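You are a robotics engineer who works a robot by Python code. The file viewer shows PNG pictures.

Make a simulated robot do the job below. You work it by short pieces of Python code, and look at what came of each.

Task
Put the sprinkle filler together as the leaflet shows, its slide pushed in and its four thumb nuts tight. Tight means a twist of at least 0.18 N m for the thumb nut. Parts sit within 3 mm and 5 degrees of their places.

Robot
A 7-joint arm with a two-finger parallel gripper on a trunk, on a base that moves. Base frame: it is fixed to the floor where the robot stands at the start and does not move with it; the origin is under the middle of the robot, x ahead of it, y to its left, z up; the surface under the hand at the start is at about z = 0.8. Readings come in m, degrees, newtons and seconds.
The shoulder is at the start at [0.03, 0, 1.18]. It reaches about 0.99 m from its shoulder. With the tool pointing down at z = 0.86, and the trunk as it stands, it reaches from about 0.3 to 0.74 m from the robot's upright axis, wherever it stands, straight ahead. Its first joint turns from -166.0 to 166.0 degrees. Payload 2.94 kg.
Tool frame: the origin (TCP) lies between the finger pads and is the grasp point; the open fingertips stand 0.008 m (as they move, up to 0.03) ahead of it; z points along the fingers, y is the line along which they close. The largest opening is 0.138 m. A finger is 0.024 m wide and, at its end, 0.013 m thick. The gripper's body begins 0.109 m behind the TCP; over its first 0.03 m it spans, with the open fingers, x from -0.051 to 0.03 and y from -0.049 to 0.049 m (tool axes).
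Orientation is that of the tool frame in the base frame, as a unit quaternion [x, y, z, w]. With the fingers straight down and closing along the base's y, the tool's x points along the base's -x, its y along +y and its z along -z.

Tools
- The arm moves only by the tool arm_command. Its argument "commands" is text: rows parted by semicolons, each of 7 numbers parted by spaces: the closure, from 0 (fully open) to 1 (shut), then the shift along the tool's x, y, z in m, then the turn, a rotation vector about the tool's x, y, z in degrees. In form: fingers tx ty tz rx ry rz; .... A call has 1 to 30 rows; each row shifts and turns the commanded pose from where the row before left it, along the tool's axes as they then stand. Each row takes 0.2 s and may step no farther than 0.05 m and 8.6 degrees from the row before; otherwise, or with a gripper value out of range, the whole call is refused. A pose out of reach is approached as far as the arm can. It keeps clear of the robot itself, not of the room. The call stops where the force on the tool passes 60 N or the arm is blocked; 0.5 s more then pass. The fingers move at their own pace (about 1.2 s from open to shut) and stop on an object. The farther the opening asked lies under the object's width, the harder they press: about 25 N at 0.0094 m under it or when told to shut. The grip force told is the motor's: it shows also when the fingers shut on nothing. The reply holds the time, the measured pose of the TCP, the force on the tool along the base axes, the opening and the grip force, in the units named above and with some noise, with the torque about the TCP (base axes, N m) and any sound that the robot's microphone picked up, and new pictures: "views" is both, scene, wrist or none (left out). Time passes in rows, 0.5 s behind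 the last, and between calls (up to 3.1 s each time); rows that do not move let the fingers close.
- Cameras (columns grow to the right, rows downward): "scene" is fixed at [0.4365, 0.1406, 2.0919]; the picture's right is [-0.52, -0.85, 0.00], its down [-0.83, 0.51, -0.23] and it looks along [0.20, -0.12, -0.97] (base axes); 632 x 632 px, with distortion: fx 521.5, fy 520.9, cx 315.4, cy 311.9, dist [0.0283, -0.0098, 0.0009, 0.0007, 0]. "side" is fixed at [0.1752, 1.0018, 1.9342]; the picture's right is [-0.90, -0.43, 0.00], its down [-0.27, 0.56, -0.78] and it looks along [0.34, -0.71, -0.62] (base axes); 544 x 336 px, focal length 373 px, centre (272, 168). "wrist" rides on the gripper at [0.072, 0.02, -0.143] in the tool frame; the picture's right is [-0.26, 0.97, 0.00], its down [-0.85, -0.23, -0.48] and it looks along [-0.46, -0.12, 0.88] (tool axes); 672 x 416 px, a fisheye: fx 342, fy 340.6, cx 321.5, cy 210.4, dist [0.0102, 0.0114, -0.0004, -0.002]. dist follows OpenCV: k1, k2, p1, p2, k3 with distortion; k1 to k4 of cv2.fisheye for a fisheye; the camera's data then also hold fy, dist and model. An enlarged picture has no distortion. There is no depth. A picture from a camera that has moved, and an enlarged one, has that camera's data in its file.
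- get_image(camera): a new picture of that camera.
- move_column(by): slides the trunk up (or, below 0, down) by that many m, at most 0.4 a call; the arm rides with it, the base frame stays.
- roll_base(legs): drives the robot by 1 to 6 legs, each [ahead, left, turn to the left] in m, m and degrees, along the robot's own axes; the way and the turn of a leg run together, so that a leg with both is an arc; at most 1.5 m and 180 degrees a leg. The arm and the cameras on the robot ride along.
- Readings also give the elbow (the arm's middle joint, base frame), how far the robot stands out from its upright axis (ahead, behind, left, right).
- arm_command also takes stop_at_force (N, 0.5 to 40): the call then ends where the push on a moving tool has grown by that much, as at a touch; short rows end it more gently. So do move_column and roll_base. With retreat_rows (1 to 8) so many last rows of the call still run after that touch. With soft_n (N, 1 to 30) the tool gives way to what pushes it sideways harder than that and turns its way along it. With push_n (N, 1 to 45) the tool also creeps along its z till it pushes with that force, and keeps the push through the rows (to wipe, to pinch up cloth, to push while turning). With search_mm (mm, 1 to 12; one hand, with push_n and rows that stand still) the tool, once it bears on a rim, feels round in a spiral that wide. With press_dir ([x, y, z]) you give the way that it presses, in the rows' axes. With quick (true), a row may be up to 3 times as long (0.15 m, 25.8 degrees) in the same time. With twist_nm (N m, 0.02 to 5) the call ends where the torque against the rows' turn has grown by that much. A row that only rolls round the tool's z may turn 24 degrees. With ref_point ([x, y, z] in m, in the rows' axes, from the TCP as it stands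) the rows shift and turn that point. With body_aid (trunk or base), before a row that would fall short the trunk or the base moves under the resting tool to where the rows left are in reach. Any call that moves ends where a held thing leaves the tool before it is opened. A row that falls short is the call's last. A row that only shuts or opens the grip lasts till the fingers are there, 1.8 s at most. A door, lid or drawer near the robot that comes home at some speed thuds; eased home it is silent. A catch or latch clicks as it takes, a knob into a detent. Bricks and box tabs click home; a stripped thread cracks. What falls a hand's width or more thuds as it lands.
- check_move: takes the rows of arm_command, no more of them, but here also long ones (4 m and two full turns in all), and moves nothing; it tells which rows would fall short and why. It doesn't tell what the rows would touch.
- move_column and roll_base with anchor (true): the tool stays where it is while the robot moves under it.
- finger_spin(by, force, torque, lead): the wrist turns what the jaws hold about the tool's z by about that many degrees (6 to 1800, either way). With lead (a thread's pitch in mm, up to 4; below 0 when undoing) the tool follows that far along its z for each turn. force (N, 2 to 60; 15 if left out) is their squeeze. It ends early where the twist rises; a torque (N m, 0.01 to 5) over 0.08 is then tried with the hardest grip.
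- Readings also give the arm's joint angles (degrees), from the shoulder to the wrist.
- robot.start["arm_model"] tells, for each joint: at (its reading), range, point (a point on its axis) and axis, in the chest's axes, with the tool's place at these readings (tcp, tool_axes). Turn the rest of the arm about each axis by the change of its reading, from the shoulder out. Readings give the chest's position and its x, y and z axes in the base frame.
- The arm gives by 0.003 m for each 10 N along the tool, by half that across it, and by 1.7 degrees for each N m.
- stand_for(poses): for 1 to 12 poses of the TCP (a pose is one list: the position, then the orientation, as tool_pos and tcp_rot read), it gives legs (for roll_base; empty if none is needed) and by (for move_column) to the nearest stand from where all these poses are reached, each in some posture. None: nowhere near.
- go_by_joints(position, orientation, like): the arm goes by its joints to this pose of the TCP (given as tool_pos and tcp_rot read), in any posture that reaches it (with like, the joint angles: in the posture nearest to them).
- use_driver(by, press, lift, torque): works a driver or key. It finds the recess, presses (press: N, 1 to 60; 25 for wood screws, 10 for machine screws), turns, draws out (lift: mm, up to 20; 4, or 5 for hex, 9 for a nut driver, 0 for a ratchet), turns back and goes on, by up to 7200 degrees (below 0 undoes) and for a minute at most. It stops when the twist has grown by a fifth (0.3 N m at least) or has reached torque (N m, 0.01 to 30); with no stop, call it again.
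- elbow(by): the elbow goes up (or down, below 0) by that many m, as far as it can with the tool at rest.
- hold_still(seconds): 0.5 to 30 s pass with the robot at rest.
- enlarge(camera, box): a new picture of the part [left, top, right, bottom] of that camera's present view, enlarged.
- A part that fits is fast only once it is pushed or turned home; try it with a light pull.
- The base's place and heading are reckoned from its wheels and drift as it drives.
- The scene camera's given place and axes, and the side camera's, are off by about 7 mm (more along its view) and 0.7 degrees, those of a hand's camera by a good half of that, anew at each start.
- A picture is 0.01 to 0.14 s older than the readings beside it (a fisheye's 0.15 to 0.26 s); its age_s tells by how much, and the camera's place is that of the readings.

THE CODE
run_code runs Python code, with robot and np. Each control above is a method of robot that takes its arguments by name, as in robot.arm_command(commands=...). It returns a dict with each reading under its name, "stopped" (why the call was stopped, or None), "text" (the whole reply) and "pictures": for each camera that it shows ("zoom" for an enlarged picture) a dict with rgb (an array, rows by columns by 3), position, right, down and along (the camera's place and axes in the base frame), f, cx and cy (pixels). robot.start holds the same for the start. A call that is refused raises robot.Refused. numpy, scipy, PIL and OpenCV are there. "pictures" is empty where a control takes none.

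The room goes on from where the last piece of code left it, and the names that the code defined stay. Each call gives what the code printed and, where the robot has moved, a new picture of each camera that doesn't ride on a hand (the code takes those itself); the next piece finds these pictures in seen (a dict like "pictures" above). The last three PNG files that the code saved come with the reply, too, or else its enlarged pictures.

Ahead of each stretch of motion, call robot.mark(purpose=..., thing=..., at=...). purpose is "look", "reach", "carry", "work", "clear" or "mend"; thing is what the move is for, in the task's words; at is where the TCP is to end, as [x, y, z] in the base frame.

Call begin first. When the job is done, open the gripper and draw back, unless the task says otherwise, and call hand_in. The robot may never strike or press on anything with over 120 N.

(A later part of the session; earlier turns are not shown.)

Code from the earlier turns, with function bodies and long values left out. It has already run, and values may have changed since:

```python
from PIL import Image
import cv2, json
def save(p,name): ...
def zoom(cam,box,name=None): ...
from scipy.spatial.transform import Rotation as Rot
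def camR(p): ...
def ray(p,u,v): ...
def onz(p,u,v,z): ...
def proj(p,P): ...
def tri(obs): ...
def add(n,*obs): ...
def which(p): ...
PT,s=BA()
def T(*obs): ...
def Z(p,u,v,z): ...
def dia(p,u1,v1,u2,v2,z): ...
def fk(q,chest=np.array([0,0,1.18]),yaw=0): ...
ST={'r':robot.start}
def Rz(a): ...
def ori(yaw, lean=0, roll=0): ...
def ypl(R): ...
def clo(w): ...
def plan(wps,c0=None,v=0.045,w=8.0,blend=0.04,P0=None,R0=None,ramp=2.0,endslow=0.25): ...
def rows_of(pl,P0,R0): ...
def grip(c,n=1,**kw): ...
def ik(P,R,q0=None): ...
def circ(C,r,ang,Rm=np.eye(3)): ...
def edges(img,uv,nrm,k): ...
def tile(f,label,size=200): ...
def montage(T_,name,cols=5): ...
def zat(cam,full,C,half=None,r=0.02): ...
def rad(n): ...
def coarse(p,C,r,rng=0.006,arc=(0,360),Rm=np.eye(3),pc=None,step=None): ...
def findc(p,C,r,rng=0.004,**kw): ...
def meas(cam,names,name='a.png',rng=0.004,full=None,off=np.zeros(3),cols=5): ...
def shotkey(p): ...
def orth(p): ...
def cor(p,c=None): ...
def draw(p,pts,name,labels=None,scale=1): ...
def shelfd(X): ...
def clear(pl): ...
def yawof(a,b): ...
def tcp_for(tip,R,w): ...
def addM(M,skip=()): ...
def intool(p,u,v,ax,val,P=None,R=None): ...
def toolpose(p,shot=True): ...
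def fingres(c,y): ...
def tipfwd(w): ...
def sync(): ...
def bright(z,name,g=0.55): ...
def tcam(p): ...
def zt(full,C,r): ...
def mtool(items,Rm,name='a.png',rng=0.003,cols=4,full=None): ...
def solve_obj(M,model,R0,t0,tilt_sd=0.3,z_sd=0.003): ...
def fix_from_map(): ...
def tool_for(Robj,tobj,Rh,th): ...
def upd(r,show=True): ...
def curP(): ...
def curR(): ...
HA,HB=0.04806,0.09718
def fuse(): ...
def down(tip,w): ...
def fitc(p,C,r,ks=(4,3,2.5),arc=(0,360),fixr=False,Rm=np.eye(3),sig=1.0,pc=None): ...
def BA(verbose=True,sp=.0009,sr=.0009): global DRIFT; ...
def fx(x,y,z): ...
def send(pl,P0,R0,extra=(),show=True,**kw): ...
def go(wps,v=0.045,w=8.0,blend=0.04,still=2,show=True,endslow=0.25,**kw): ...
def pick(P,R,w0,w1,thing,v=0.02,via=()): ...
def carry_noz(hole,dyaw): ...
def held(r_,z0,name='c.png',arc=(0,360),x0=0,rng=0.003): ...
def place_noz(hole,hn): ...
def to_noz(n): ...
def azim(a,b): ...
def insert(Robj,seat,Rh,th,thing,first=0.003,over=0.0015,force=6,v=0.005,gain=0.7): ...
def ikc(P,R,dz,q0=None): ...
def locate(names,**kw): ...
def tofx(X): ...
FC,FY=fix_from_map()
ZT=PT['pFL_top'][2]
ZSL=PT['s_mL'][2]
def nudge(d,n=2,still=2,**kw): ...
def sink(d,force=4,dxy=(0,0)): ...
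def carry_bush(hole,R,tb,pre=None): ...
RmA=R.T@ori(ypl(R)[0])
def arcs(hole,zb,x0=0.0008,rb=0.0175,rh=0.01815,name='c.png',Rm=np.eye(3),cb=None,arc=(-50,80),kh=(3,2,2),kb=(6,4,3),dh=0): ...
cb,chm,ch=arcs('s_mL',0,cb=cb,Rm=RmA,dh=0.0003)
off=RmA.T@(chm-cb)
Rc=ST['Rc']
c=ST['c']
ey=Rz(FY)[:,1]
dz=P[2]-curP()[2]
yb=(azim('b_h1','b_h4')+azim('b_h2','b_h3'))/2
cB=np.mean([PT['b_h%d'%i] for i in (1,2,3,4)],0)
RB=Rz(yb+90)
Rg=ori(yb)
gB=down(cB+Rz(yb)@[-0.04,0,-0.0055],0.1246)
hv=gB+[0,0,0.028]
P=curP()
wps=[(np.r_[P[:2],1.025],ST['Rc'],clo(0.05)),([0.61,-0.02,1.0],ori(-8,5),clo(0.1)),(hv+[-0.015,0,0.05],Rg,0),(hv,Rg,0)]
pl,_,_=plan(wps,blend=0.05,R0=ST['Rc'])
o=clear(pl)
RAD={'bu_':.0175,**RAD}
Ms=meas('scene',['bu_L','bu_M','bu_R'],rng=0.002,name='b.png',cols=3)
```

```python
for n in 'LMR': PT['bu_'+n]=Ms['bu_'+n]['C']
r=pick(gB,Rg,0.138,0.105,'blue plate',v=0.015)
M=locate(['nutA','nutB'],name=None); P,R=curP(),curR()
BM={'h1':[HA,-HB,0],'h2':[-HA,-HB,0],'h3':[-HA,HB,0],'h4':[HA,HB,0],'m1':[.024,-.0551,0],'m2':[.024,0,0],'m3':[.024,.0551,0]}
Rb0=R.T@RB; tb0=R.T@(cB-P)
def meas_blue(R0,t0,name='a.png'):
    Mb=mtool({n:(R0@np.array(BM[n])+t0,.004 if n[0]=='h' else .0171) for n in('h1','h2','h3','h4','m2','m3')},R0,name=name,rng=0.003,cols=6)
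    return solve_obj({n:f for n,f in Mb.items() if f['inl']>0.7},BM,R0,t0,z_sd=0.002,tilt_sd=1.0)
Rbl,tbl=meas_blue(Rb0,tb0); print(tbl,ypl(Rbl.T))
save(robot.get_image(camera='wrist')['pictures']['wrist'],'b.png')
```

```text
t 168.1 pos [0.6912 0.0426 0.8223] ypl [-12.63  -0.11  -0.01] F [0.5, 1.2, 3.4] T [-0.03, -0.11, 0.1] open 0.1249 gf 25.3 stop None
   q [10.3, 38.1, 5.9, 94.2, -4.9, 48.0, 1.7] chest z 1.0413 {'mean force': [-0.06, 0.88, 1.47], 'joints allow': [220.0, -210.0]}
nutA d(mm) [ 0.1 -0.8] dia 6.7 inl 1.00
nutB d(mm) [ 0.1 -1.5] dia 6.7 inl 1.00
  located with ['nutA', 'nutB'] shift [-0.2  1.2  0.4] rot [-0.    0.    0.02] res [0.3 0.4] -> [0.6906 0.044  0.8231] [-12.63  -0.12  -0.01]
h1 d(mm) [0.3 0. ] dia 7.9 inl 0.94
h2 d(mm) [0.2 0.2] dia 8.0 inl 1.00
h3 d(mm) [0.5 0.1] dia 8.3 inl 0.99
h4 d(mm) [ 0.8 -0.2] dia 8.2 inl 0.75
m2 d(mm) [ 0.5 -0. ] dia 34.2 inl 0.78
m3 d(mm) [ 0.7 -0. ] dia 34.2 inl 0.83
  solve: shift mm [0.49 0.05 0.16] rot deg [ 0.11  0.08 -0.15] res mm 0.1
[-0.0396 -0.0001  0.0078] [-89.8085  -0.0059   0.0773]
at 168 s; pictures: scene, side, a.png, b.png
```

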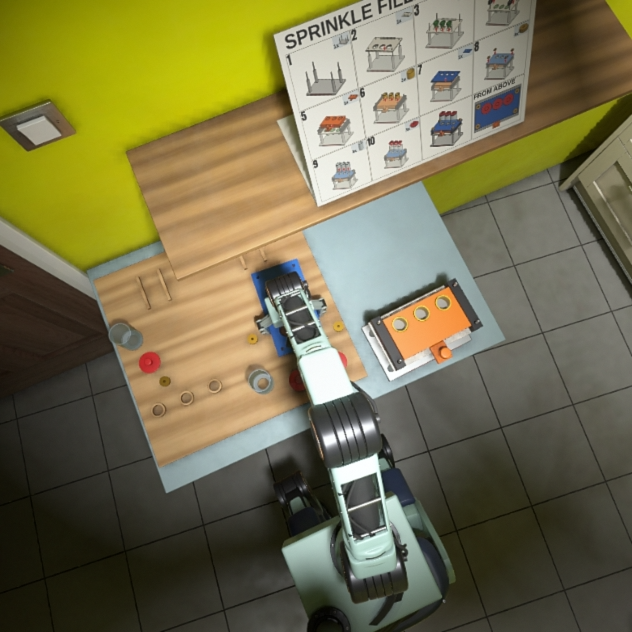

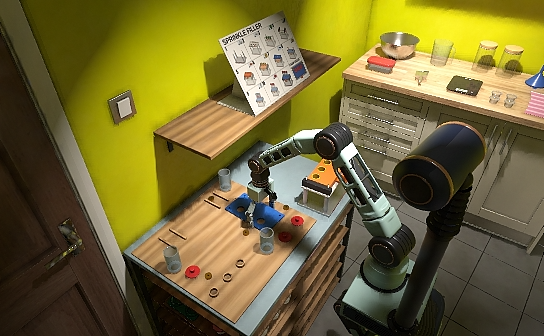

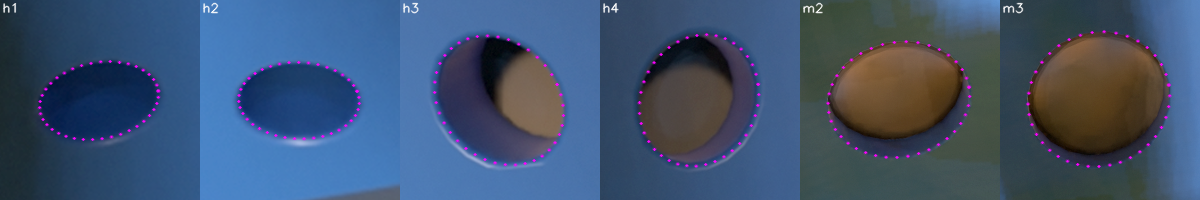

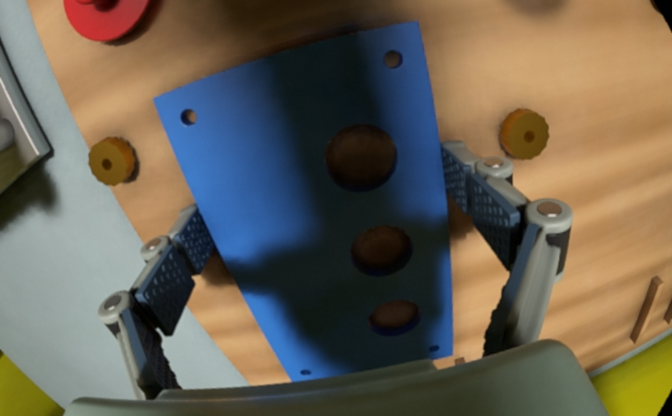

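```python
c=ST['c']; P=curP()
hv,Rt=tool_for(Rz(FY),[FC[0],FC[1],ZT+0.007+0.007],Rbl,tbl); print(hv,ypl(Rt))
wps=[(P+[-0.004,0,0.04],ST['Rc'],c),([0.635,0.03,0.985],ori(-22),c),([0.54,-0.11,1.015],ori(-85),c),(np.r_[hv[:2],1.015],Rt,c),(hv,Rt,c)]
pl,_,_=plan(wps,blend=0.04,R0=ST['Rc'],v=0.035); print(len(pl)); o=clear(pl); assert min(x[0] for x in o)>0.02
robot.mark(purpose='carry',thing='blue plate',at=list(hv))
r=go(wps,blend=0.04,v=0.035,endslow=0.12)
save(robot.get_image(camera='wrist')['pictures']['wrist'],'b.png')
Rbl,tbl=meas_blue(Rbl,tbl); print(tbl,ypl(Rbl.T))
fuse(); P,R=curP(),curR(); print('plate',tofx(P+R@tbl),Rot.from_matrix(R@Rbl).as_euler('ZYX',degrees=True),FY)
zoom('scene',[355,265,495,405],'c.png')
```

```text
[ 0.5047 -0.1577  0.9838] [-95.5283  -0.0059   0.0773]
18
min shelf clearance [0.048 0.035 0.036 0.047 0.063 0.068 0.071 0.077 0.084 0.093 0.103 0.114
 0.127 0.141 0.16  0.178 0.18  0.18 ] ik err 0.0 q end [37. 17. -0. 99.  0. 64. 50.]
t 172.2 pos [ 0.5044 -0.1608  0.9847] ypl [-95.19  -0.     0.  ] F [0.2, -0.7, -2.3] T [0.07, -0.02, -0.01] open 0.1249 gf 24.5 stop None
   q [24.9, 17.8, -15.2, 98.2, 5.1, 64.7, 45.2] chest z 1.0412 {'mean force': [-0.05, -0.06, -2.21], 'joints allow': [170.0, -230.0]}
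h1 d(mm) [-0. -0.] dia 8.0 inl 0.97
h2 d(mm) [-0.   0.1] dia 8.0 inl 0.97
h3 d(mm) [-0.2  0.1] dia 8.5 inl 0.88
h4 d(mm) [-0. -0.] dia 8.1 inl 0.76
m2 d(mm) [ 0.  -0.1] dia 34.4 inl 0.76
m3 d(mm) [-0. -0.] dia 34.2 inl 0.68
  solve: shift mm [-0.05  0.05  0.18] rot deg [ 0.1  -0.05  0.01] res mm 0.06
[-0.0395 -0.0001  0.0076] [-89.8181   0.0928   0.0279]
plate [ 0.0005 -0.0031  0.9764] [-5.4561  0.0323  0.0998] -5.719807426666007
at 172 s; pictures: scene, side, b.png, a.png, c.png
```

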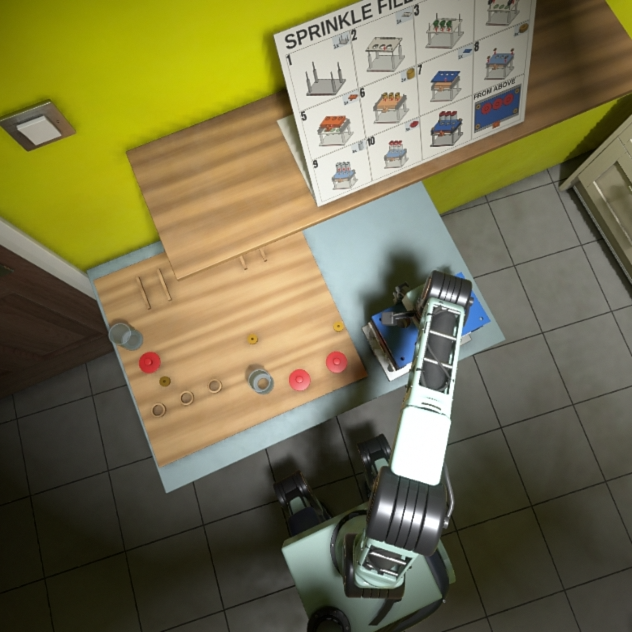

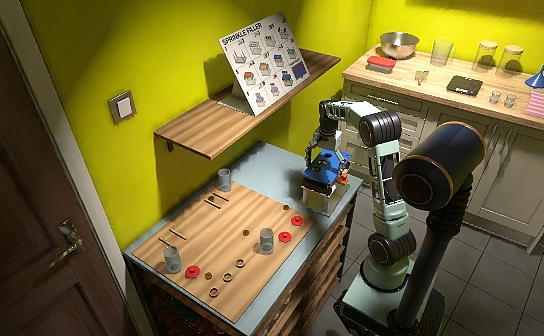

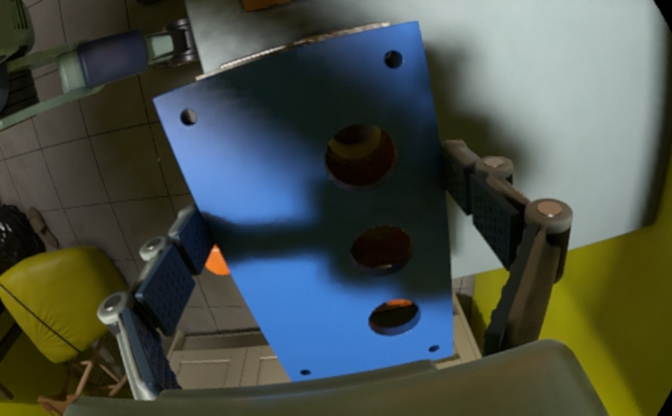

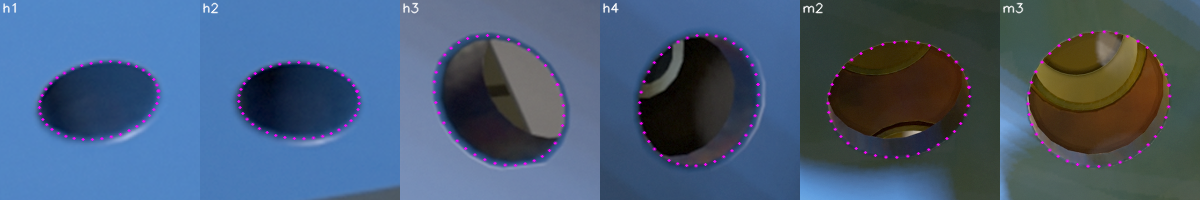

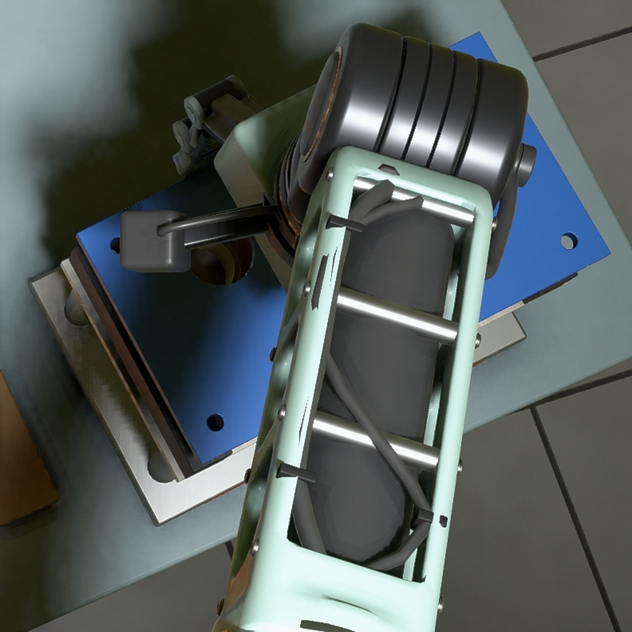

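```python
def blue_pose():
    fuse(); P,R=curP(),curR()
    for n,k in(('b_hFL','h3'),('b_hFR','h2')): PT[n]=P+R@(Rbl@np.array(BM[k])+tbl)
    Mq=meas('scene',['b_hFL','b_hFR'],rng=0.003,name='a.png',cols=2)
    dl=tofx(Mq['b_hFL']['C'])-tofx(PT['pFL_top']); dr=tofx(Mq['b_hFR']['C'])-tofx(PT['pFR_top']); print('FL',dl,'FR',dr)
    dyaw=np.degrees(-(dl[0]-dr[0])/(2*HB)); d=(dl+dr)/2; d[1]+=np.radians(dyaw)*HA
    print('centre offset',d,'yaw',dyaw); return d,dyaw
d,dyaw=blue_pose()
z=zoom('wrist',[355,25,430,100]); bright(z,'b.png',0.4)
```

```text
b_hFL d(mm) [0.6 0.3] dia 7.9 inl 0.94
b_hFR d(mm) [0.7 0.2] dia 8.0 inl 0.96
FL [ 0.0006 -0.003   0.0146] FR [ 0.0018 -0.0032  0.0144]
centre offset [ 0.0012 -0.0028  0.0145] yaw 0.34432146087595844
at 172 s; pictures: a.png, b.png
```

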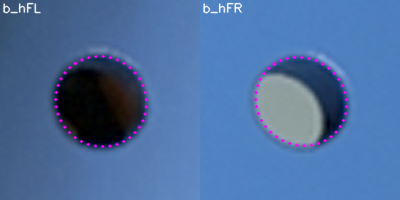

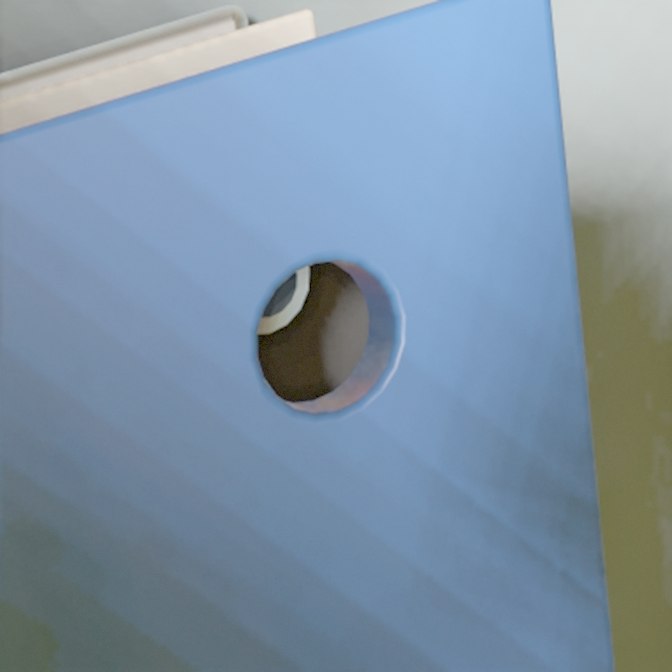

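```python
def fix_blue(d,dyaw,dz,n=3,extra=(),still=2,**kw):
    P,R=curP(),curR(); Rc=ST['Rc']; C=P+R@tbl; c=ST['c']; pl=[]
    for i in range(n):
        t=(i+1)/n; D=Rz(-dyaw*t); pl.append((C+D@(P-C)-Rz(FY)@[d[0]*t,d[1]*t,dz*t],D@Rc,c))
    pl+=[(pl[-1][0]-[0,0,z],pl[-1][1],c) for z in extra]
    return send(pl,P,Rc,['%.4f 0 0 0 0 0 0'%c]*still,**kw)
robot.mark(purpose='carry',thing='blue plate',at=list(curP()+[-0.001,0.003,-0.028]))
r=fix_blue(d,dyaw,0.004)
d,dyaw=blue_pose()
z=zoom('wrist',[355,25,430,100]); bright(z,'b.png',0.4)
```

```text
t 173.3 pos [ 0.5036 -0.1574  0.9786] ypl [-95.75  -0.08   0.08] F [-0.2, 0.6, -2.0] T [0.08, -0.02, -0.03] open 0.1249 gf 24.7 stop None
   q [24.6, 17.5, -15.3, 99.4, 5.2, 63.9, 45.8] chest z 1.0412 {'mean force': [0.43, -0.33, -1.95], 'joints allow': [170.0, -230.0]}
b_hFL d(mm) [-0.1  0.8] dia 8.2 inl 0.99
b_hFR d(mm) [0.  0.4] dia 8.1 inl 0.94
FL [-0.0008  0.0016  0.0098] FR [-0.0014  0.001   0.0091]
centre offset [-0.0011  0.0012  0.0095] yaw -0.16781889778285652
at 173 s; pictures: scene, side, a.png, b.png
```

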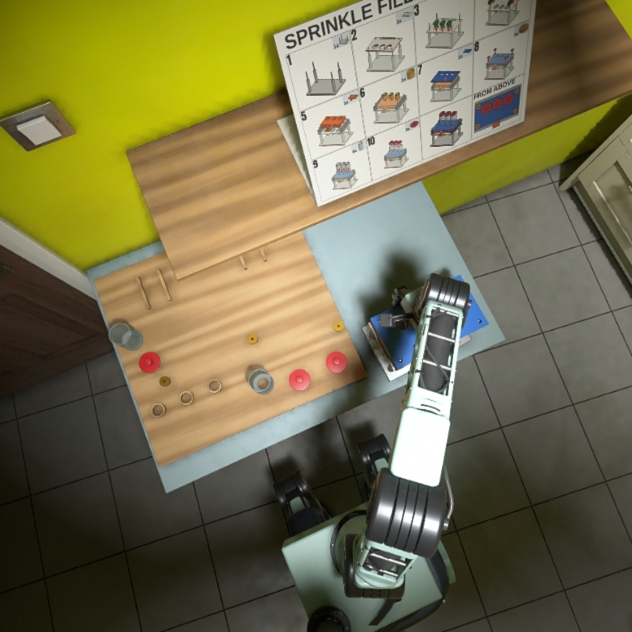

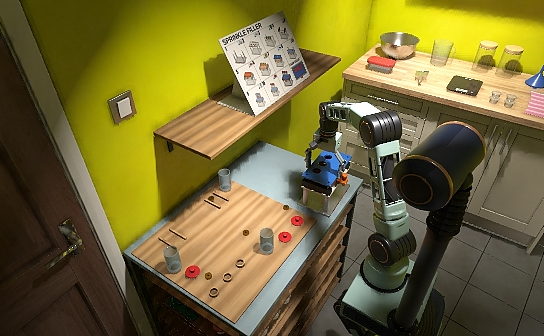

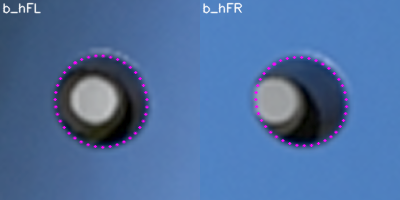

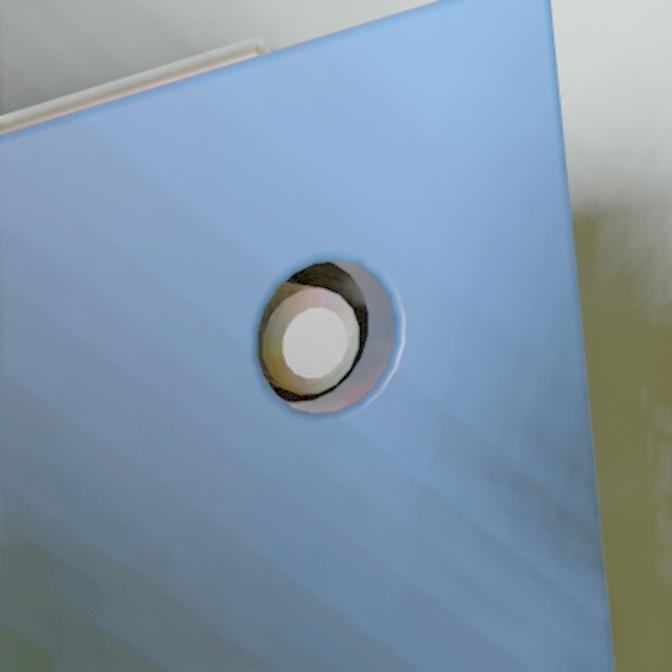

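```python
P=curP(); ztop=(P+curR()@tbl)[2]; seat=ZSL+0.001+0.007; print(ztop,seat)
D=ztop-seat-0.001+0.003
r=fix_blue(d*0.65,dyaw*0.6,0.001,n=2,extra=[0.0015,0.0035,0.006]+list(np.linspace(0.006,D,5)[1:]),still=0,stop_at_force=7)
d,dyaw=blue_pose(); print('plate top',(curP()+curR()@tbl)[2])
zoom('side',[295,148,355,198],'b.png')
```

```text
0.9714196214685897 0.9483658382131123
t 175.9 pos [ 0.5036 -0.1589  0.9558] ypl [-95.75  -0.     0.  ] F [-0.7, 0.1, -1.5] T [0.03, -0.03, 0.0] open 0.1249 gf 24.9 stop stopped in row 9: the force on the tool changed by as much as was asked; the commanded pose now lies on the row's line, as far along as the tool got
   q [24.7, 19.2, -15.2, 101.0, 5.8, 60.6, 45.3] chest z 1.0412 {'joints allow': [170.0, -230.0], 'stopped in r': "the force on the tool changed by as much as was asked; the commanded pose now lies on the row's line, as far along as the tool got"}
b_hFL d(mm) [0.4 0.3] dia 8.5 inl 0.90
b_hFR d(mm) [0.8 0.6] dia 7.9 inl 0.82
FL [ 0.0003  0.0001 -0.0126] FR [-0.0001  0.0003 -0.0131]
centre offset [ 0.0001  0.0001 -0.0128] yaw -0.12352389932309318
plate top 0.9490983431468538
at 176 s; pictures: scene, side, a.png, b.png
```

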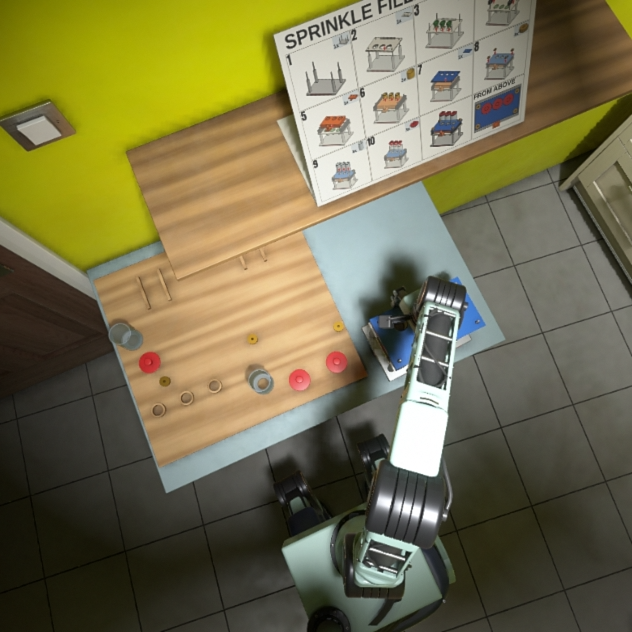

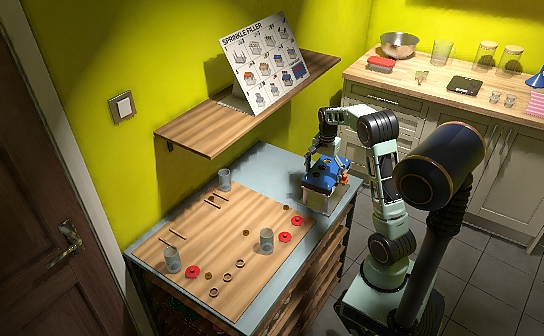

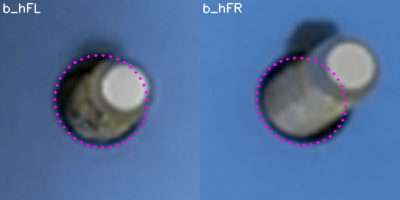

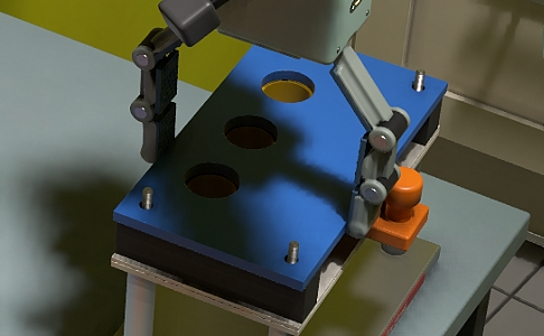

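```python
P=curP()
robot.mark(purpose='clear',thing='blue plate',at=list(np.r_[P[:2],1.0]))
r=grip(0,1)
RAD['nut']=.00335
Rn=ori(-45); hv=down(PT['nutA']+[0,0,0.025],0.042); c=clo(0.042)
robot.mark(purpose='reach',thing='thumb nut',at=list(hv))
r=go([(np.r_[P[:2],1.015],ST['Rc'],0),([0.62,-0.03,1.005],ori(-60),clo(0.05)),(np.r_[hv[:2],0.93],Rn,c),(hv,Rn,c)],blend=0.035,endslow=0.15)
ZB=0.9485
for n,y in(('L',.0551),('M',0),('R',-.0551)): PT['b_m'+n]=fx(0.024,y,ZB)
Ms=meas('scene',['b_mL','b_mM','b_mR','pBL_top','pFR_top'],rng=0.002,name='b.png',cols=5)
for n in 'LMR': print(tofx(Ms['b_m'+n]['C'])); PT['b_m'+n]=Ms['b_m'+n]['C']
save(robot.get_image(camera='wrist')['pictures']['wrist'],'c.png')
M=locate(['nutA','nutB','lidA_k','lidB_k','nutD'])
```

```text
t 176.4 pos [ 0.5038 -0.159   0.9569] ypl [-95.84  -0.     0.  ] F [0.5, 0.1, -0.3] T [-0.02, -0.01, -0.01] open 0.1382 gf 0.3 stop None
   q [24.7, 19.0, -15.2, 101.2, 5.8, 60.6, 45.3] chest z 1.0413 {'mean force': [0.24, 0.46, -0.71], 'joints allow': [170.0, -230.0]}
t 179.2 pos [ 0.6191 -0.0433  0.8758] ypl [-45.18  -0.36  -0.03] F [-0.2, -0.1, -0.5] T [0.0, 0.0, 0.02] open 0.042 gf 0.0 stop None
   q [15.9, 28.5, -2.4, 100.7, 1.4, 51.1, 17.8] chest z 1.0412 {'mean force': [-0.2, 0.25, -0.25], 'joints allow': [200.0, -240.0]}
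b_mL d(mm) [ 0.5 -0.2] dia 34.3 inl 0.90
b_mM d(mm) [ 0.3 -0.2] dia 34.4 inl 0.90
b_mR d(mm) [ 0.1 -0.3] dia 34.4 inl 0.92
pBL_top d(mm) [ 0. -0.] dia 4.0 inl 1.00
pFR_top d(mm) [ 0.2 -0.3] dia 4.0 inl 1.00
[0.0245 0.0549 0.9485]
[ 0.0243 -0.0002  0.9485]
[ 0.0242 -0.0554  0.9485]
nutA d(mm) [-0.2 -1. ] dia 6.8 inl 1.00
lidA_k d(mm) [-0.7 -0.1] dia 17.9 inl 0.61
nutD d(mm) [ 0.3 -1.5] dia 6.5 inl 0.82
  located with ['nutA', 'lidA_k', 'nutD'] shift [ 0.4  0.6 -0.6] rot [ 0.01 -0.02  0.11] res [1.2 1.8 1. ] -> [ 0.6199 -0.0414  0.8756] [-45.11  -0.3   -0.08]
at 179 s; pictures: scene, side, b.png, c.png, a.png
```

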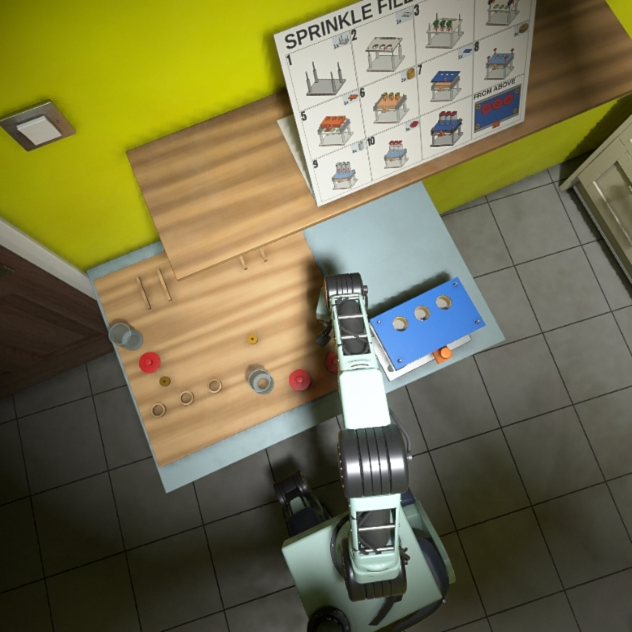

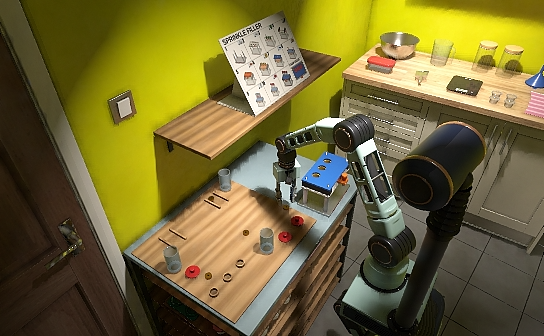

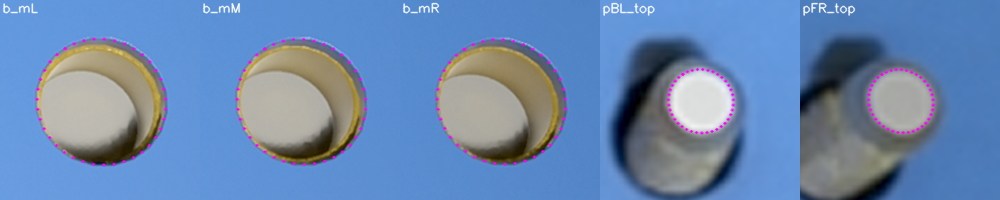

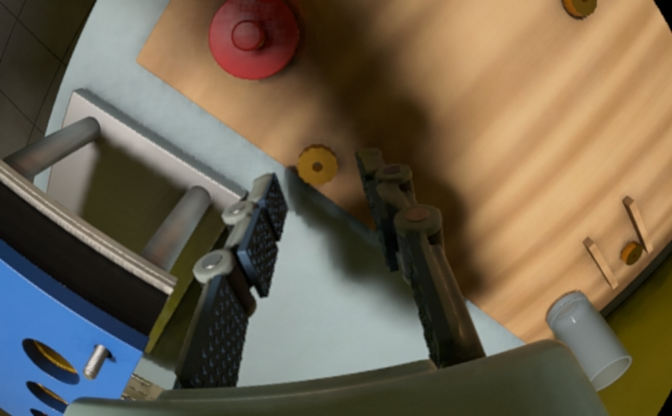

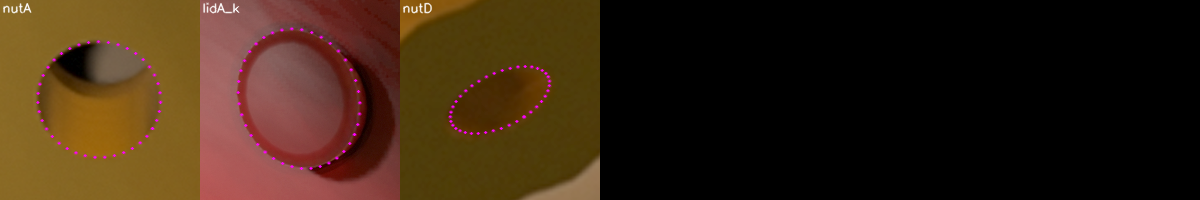

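```python
z=zoom('wrist',[65,330,130,395]); P,R=curP(),curR(); pc=tcam(z)
zs=np.arange(0,0.0141,0.001); top=PT['pBL_top']
dirc=(P+R@pc['position']-top); dirc[2]=0; dirc/=np.linalg.norm(dirc)
im=np.ascontiguousarray(z['rgb']).copy()
for zz in zs:
    q=proj(pc,R.T@(top+dirc*0.003-[0,0,zz]-P))[0]; cv2.circle(im,tuple(np.round(q*16).astype(int)),30,(255,0,255),-1,cv2.LINE_AA,4)
Image.fromarray(im).save('b.png')
nA=P+R@M['nutA']['C']; print(nA,PT['nutA'])
g=down(np.r_[nA[:2],PT['nutA'][2]-0.0085],0.026)
r=pick(g,Rn,0.042,0.008,'thumb nut',v=0.015)
bright(zoom('wrist',[260,140,390,250]),'c.png')
```

```text
[ 0.6187 -0.0439  0.8189] [ 0.6184 -0.0434  0.8195]
t 181.5 pos [ 0.6178 -0.0451  0.84  ] ypl [-45.18   0.26  -0.02] F [-0.1, -0.3, -0.6] T [-0.03, -0.01, 0.0] open 0.0253 gf 25.0 stop None
   q [16.2, 31.5, -2.4, 102.6, 1.7, 45.7, 17.3] chest z 1.0412 {'mean force': [0.08, 0.12, -0.13], 'joints allow': [200.0, -240.0]}
at 182 s; pictures: scene, side, b.png, c.png
```

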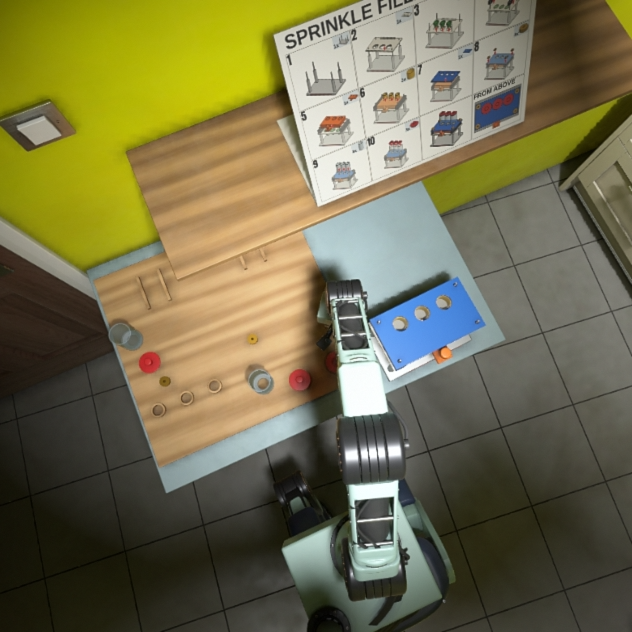

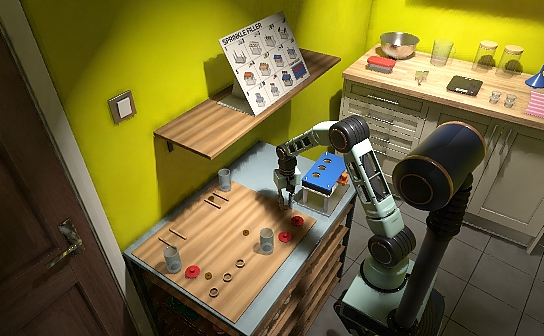

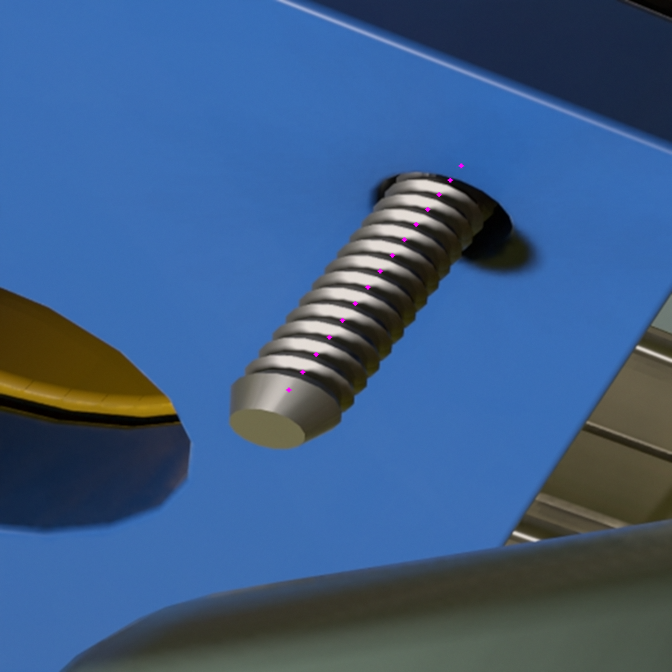

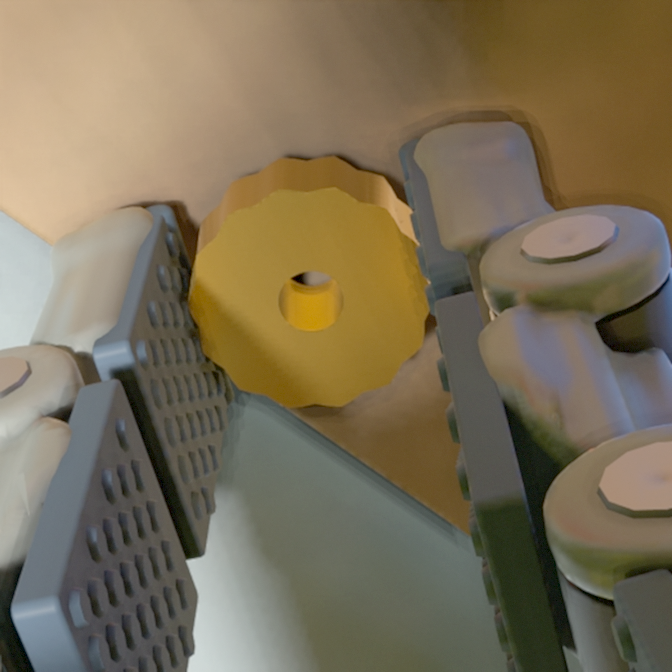

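```python
HN=0.012
def nut_in_hand(z0=0.0215):
    m=mtool({'hole':(np.array([0,0,z0]),0.00335)},np.eye(3),name=None,rng=0.003)['hole']; return m['C']
M=locate(['nutD','lidA_k'],name=None); zN=curP()[2]-PT['nutA'][2]; print('nut top in tool z',zN)
tn=nut_in_hand(0.021); print(tn)
def carry_nut(stud,R,pre):
    c=ST['c']; hv=PT[stud]+[0,0,HN+0.005]-R@tn
    robot.mark(purpose='carry',thing='thumb nut',at=list(hv))
    return go([(p,r_,c) for p,r_ in pre]+[(np.r_[hv[:2],1.03],R,c),(hv,R,c)],blend=0.03,endslow=0.12)
P=curP()
r=carry_nut('pFL_top',Rn,[(np.r_[P[:2],1.03],Rn)])
save(robot.get_image(camera='wrist')['pictures']['wrist'],'b.png')
M=locate(['pFR_top','pBR_top','pBL_top','b_mL','b_mM','b_mR','nutB'],cols=7)
tn=nut_in_hand(0.021); print(tn,'stud in tool',curR().T@(PT['pFL_top']-curP()))
```

```text
lidA_k d(mm) [-0.8  0.5] dia 17.8 inl 0.64
  located with ['lidA_k'] shift [ 0.7 -0.5 -0.1] rot [-0. -0. -0.] res [0.2] -> [ 0.6191 -0.0446  0.84  ] [-45.23   0.26   0.03]
nut top in tool z 0.020584227758477347
hole d(mm) [ 0.6 -0. ] dia 6.7 inl 0.85
[ 0.0006 -0.      0.021 ]
t 184.2 pos [ 0.4604 -0.0972  0.9995] ypl [-44.67  -0.11  -0.04] F [0.5, 0.1, -0.8] T [-0.02, 0.02, 0.0] open 0.0253 gf 25.0 stop None
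   q [25.9, 5.1, -9.9, 111.4, 0.9, 63.6, 0.0] chest z 1.0412 {'mean force': [0.0, 0.07, -0.89], 'joints allow': [170.0, -170.0]}
pBL_top d(mm) [ 0.2 -0.6] dia 4.0 inl 0.82
b_mL d(mm) [ 0.2 -0.7] dia 34.0 inl 0.46
b_mM d(mm) [ 0.3 -0.2] dia 34.3 inl 0.96
nutB d(mm) [-1.2 -1.4] dia 6.1 inl 1.00
  located with ['pBL_top', 'b_mM', 'nutB'] shift [-0.4  0.7  0.5] rot [ 0.04 -0.05 -0.04] res [0.7 0.3 1.1] -> [ 0.4608 -0.096   1.0002] [-44.74  -0.09   0.02]
hole d(mm) [ 0.6 -0. ] dia 6.8 inl 1.00
[ 0.0006 -0.      0.021 ] stud in tool [-0.0012  0.0016  0.0383]
at 184 s; pictures: scene, side, b.png, a.png
```

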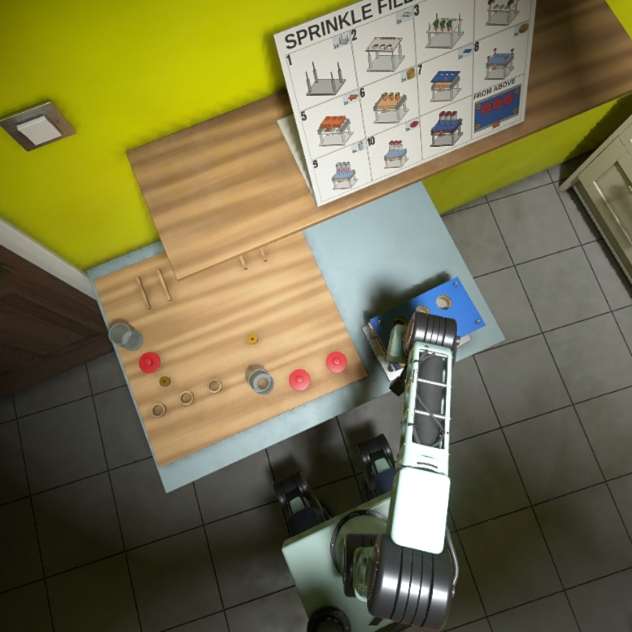

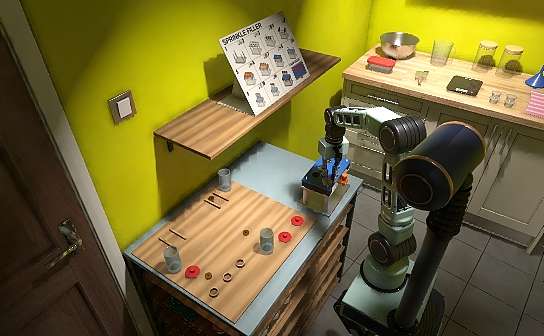

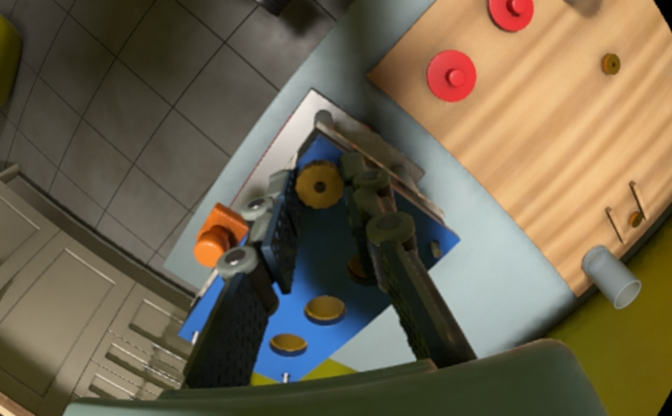

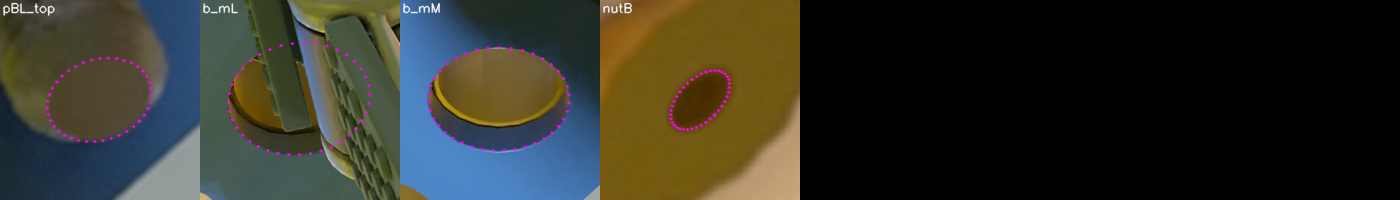

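```python
def overlay(pts,box,name,g=0.6):
    z=zoom('wrist',box); P,R=curP(),curR(); im=(255*(z['rgb']/255.)**g).astype(np.uint8)
    for q in proj(tcam(z),(np.array(pts)-P)@R): cv2.circle(im,tuple(np.round(q*16).astype(int)),20,(255,0,255),-1,cv2.LINE_AA,4)
    Image.fromarray(im).save(name); return z
def corner_pts(sx_,sy_,z,off=(0.0003,-0.0001)):
    return [fx(off[0]+sx_*(0.0622-t),off[1]+sy_*0.112,z) for t in np.arange(0,0.03,0.002)]+[fx(off[0]+sx_*0.0622,off[1]+sy_*(0.112-t),z) for t in np.arange(0,0.03,0.002)]
zz=overlay(corner_pts(-1,1,ZB),[275,110,365,200],'b.png')
zoom('side',[300,160,340,190],'c.png')
```

```text
at 184 s; pictures: b.png, c.png
```

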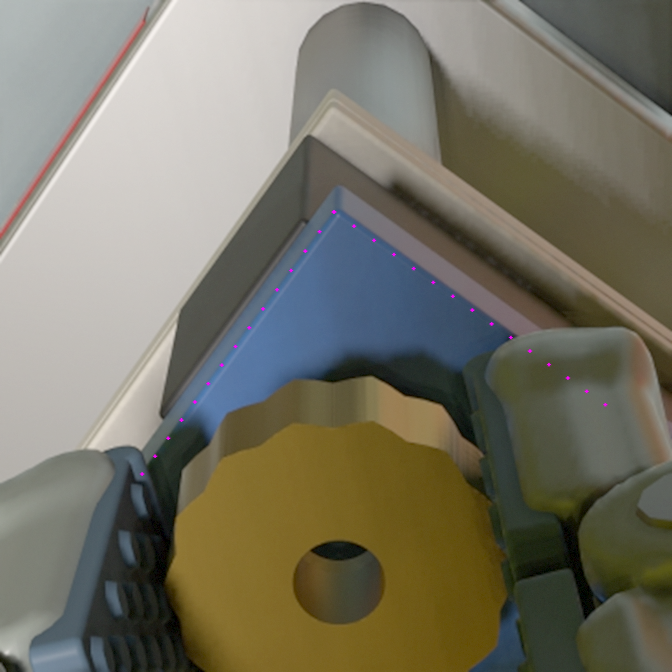

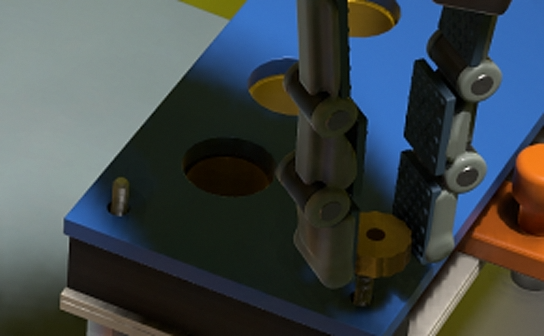

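```python
def stud_off(stud,names,name=None):
    M=locate(names,name=name,cols=7); s=curR().T@(PT[stud]-curP()); o=s-tn-[0,0,HN]; print('  stud from nut foot (tool axes, mm)',(o*1000).round(1)); return o
o=curR().T@(PT['pFL_top']-curP())-tn-[0,0,HN]+[0.0001,0.0003,0]
robot.mark(purpose='carry',thing='thumb nut',at=list(curP()+curR()@o))
nudge([o[0]*0.8,o[1]*0.8,o[2]-0.002],n=3)
o=stud_off('pFL_top',['pBL_top','b_mM','nutB','lidA_k'])
zz=overlay(corner_pts(-1,1,ZB),[275,110,365,200],'b.png')
```

```text
t 185.3 pos [ 0.4646 -0.0973  0.9957] ypl [-44.67  -0.11  -0.04] F [0.2, 1.2, -0.9] T [-0.02, 0.01, -0.01] open 0.0253 gf 25.3 stop None
   q [25.8, 5.6, -9.8, 111.6, 1.0, 63.0, 0.2] chest z 1.0412 {'mean force': [-0.54, -0.1, -0.6], 'joints allow': [170.0, -170.0]}
pBL_top d(mm) [ 0.6 -1.2] dia 4.0 inl 0.82
b_mM d(mm) [ 0.7 -0.9] dia 34.3 inl 0.93
nutB d(mm) [-0.9 -2. ] dia 6.2 inl 1.00
lidA_k d(mm) [ 0.  -0.9] dia 17.4 inl 0.83
  located with ['pBL_top', 'b_mM', 'nutB', 'lidA_k'] shift [-0.5  1.   0.1] rot [ 0.05 -0.06 -0.02] res [1.1 0.6 1.6 1.1] -> [ 0.4639 -0.0961  0.9961] [-44.72  -0.05   0.  ]
  stud from nut foot (tool axes, mm) [ 0.6 -0.5  1.2]
at 185 s; pictures: scene, side, b.png
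```

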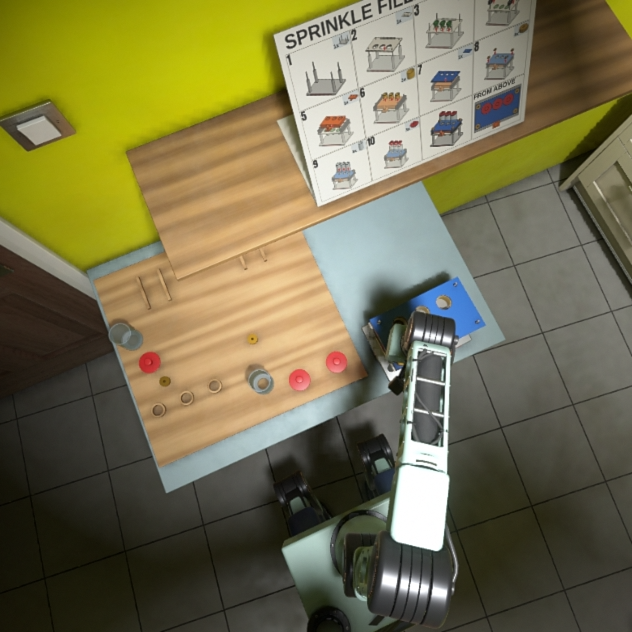

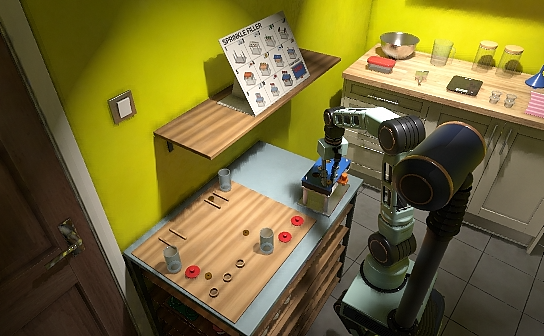

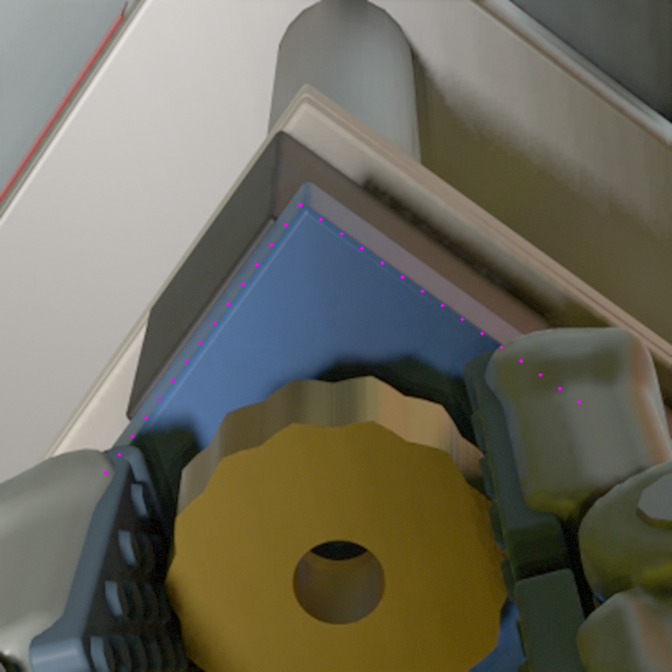

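```python
def seat_nut(dxy,d=0.008,force=4):
    P=curP(); Rc=ST['Rc']; c=ST['c']; o=Rc@np.array([dxy[0],dxy[1],0])
    r=send([(P+o-[0,0,z],Rc,c) for z in np.arange(0.0005,d,0.001)],P,Rc,stop_at_force=force); return r
r=seat_nut((0.0003,0))
o=stud_off('pFL_top',['pBL_top','b_mM','nutB','lidA_k'])
zoom('side',[300,160,340,190],'c.png'); print(r['text'])
```

```text
t 187.1 pos [ 0.4648 -0.0976  0.9933] ypl [-44.67  -0.11  -0.04] F [-0.3, -0.2, -0.4] T [0.0, 0.04, 0.0] open 0.0253 gf 24.3 stop stopped in row 6: the force on the tool changed by as much as was asked; the commanded pose now lies on the row's line, as far along as the tool got
   q [25.8, 5.7, -9.8, 111.9, 1.0, 62.5, 0.2] chest z 1.0412 {'joints allow': [170.0, -170.0], 'stopped in r': "the force on the tool changed by as much as was asked; the commanded pose now lies on the row's line, as far along as the tool got"}
pBL_top d(mm) [ 0.7 -0.9] dia 4.0 inl 0.82
b_mM d(mm) [ 0.6 -0.6] dia 34.3 inl 0.96
nutB d(mm) [-0.2 -1.4] dia 6.2 inl 1.00
lidA_k d(mm) [ 0.1 -0.3] dia 17.4 inl 0.89
  located with ['pBL_top', 'b_mM', 'nutB', 'lidA_k'] shift [-0.5  0.6 -0.1] rot [ 0.03 -0.04  0.  ] res [1.2 0.4 1.3 1.4] -> [ 0.4642 -0.0959  0.9931] [-44.74  -0.1    0.  ]
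  stud from nut foot (tool axes, mm) [ 0.6 -0.8 -1.9]
clock: 187.1
tool_pos: [0.4648, -0.0976, 0.9933]
tcp_rot: [0.38, 0.925, 0.0, -0.001]
ft_force: [-0.3, -0.2, -0.4]
wrist_torque: [0.0, 0.04, 0.0]
opening: 0.0253
gripper_force: 24.3
joint angles: [25.8, 5.7, -9.8, 111.9, 1.0, 62.5, 0.2]
elbow: [0.2328, 0.1321, 1.3961]
joints allow a turn about the tool's z of: [170.0, -170.0]
trunk travel left (down, up): [-0.262, 0.192]
robot x, y, heading: [0.1486, 0.1818, -8.5]
stands out: [0.406, 0.283, 0.283, 0.283]
chest position: [0.1474, 0.1809, 1.0412]
chest axes: [[0.9891, -0.1473, 0.0], [0.1473, 0.9891, 0.0001], [0.0, -0.0001, 1.0]]
stopped in row 6: the force on the tool changed by as much as was asked; the commanded pose now lies on the row's line, as far along as the tool got
at 187 s; pictures: scene, side, c.png
```

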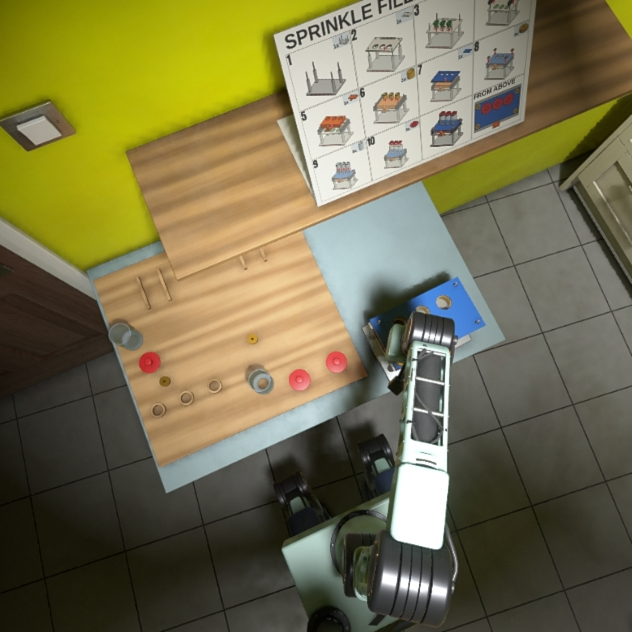

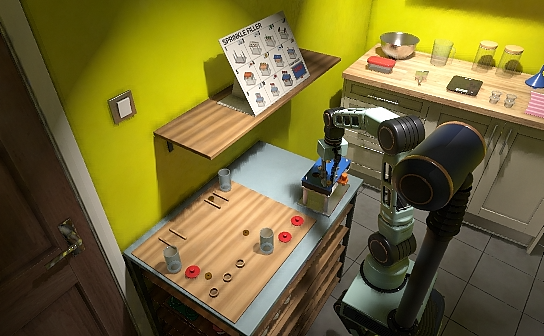

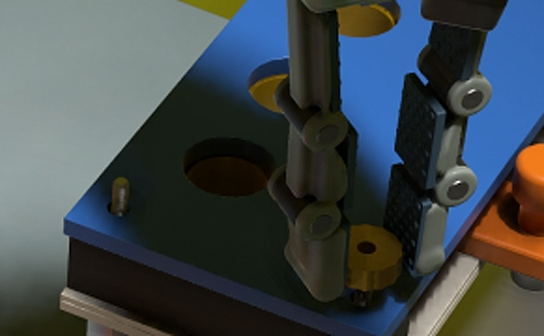

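```python
robot.mark(purpose='work',thing='thumb nut',at=list(np.r_[PT['pFL_top'][:2],ZB+HN+0.021]))
r=robot.finger_spin(by=720,lead=1.0,torque=0.26); upd(r); print(r['text'])
ST['Rc']=curR(); ST['c']=clo(r['opening'])
zoom('side',[300,160,340,190],'c.png'); bright(zoom('wrist',[260,130,390,250]),'b.png')
```

```text
t 237.2 pos [ 0.4627 -0.0962  0.9873] ypl [-45.03   0.03  -0.36] F [-0.8, 0.0, 0.1] T [-0.01, 0.0, -0.02] open 0.0386 gf 0.0 stop None
   q [20.7, 5.9, -15.1, 112.7, 1.4, 61.6, 0.3] chest z 1.0412 {'mean force': [0.17, 0.08, -0.16], 'fingers roll': 720.0, 'strokes': 6}
clock: 237.2
tool_pos: [0.4627, -0.0962, 0.9873]
tcp_rot: [0.383, 0.924, -0.003, -0.001]
ft_force: [-0.8, 0.0, 0.1]
mean force: [0.17, 0.08, -0.16]
wrist_torque: [-0.01, 0.0, -0.02]
opening: 0.0386
gripper_force: 0.0
joint angles: [20.7, 5.9, -15.1, 112.7, 1.4, 61.6, 0.3]
elbow: [0.2336, 0.1322, 1.3954]
trunk travel left (down, up): [-0.262, 0.192]
robot x, y, heading: [0.1485, 0.1818, -8.5]
stands out: [0.405, 0.283, 0.283, 0.283]
chest position: [0.1473, 0.181, 1.0412]
chest axes: [[0.9891, -0.1474, 0.0], [0.1474, 0.9891, 0.0], [0.0, 0.0, 1.0]]
fingers rolled: 720.0
strokes: 6
at 237 s; pictures: scene, side, c.png, b.png
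```

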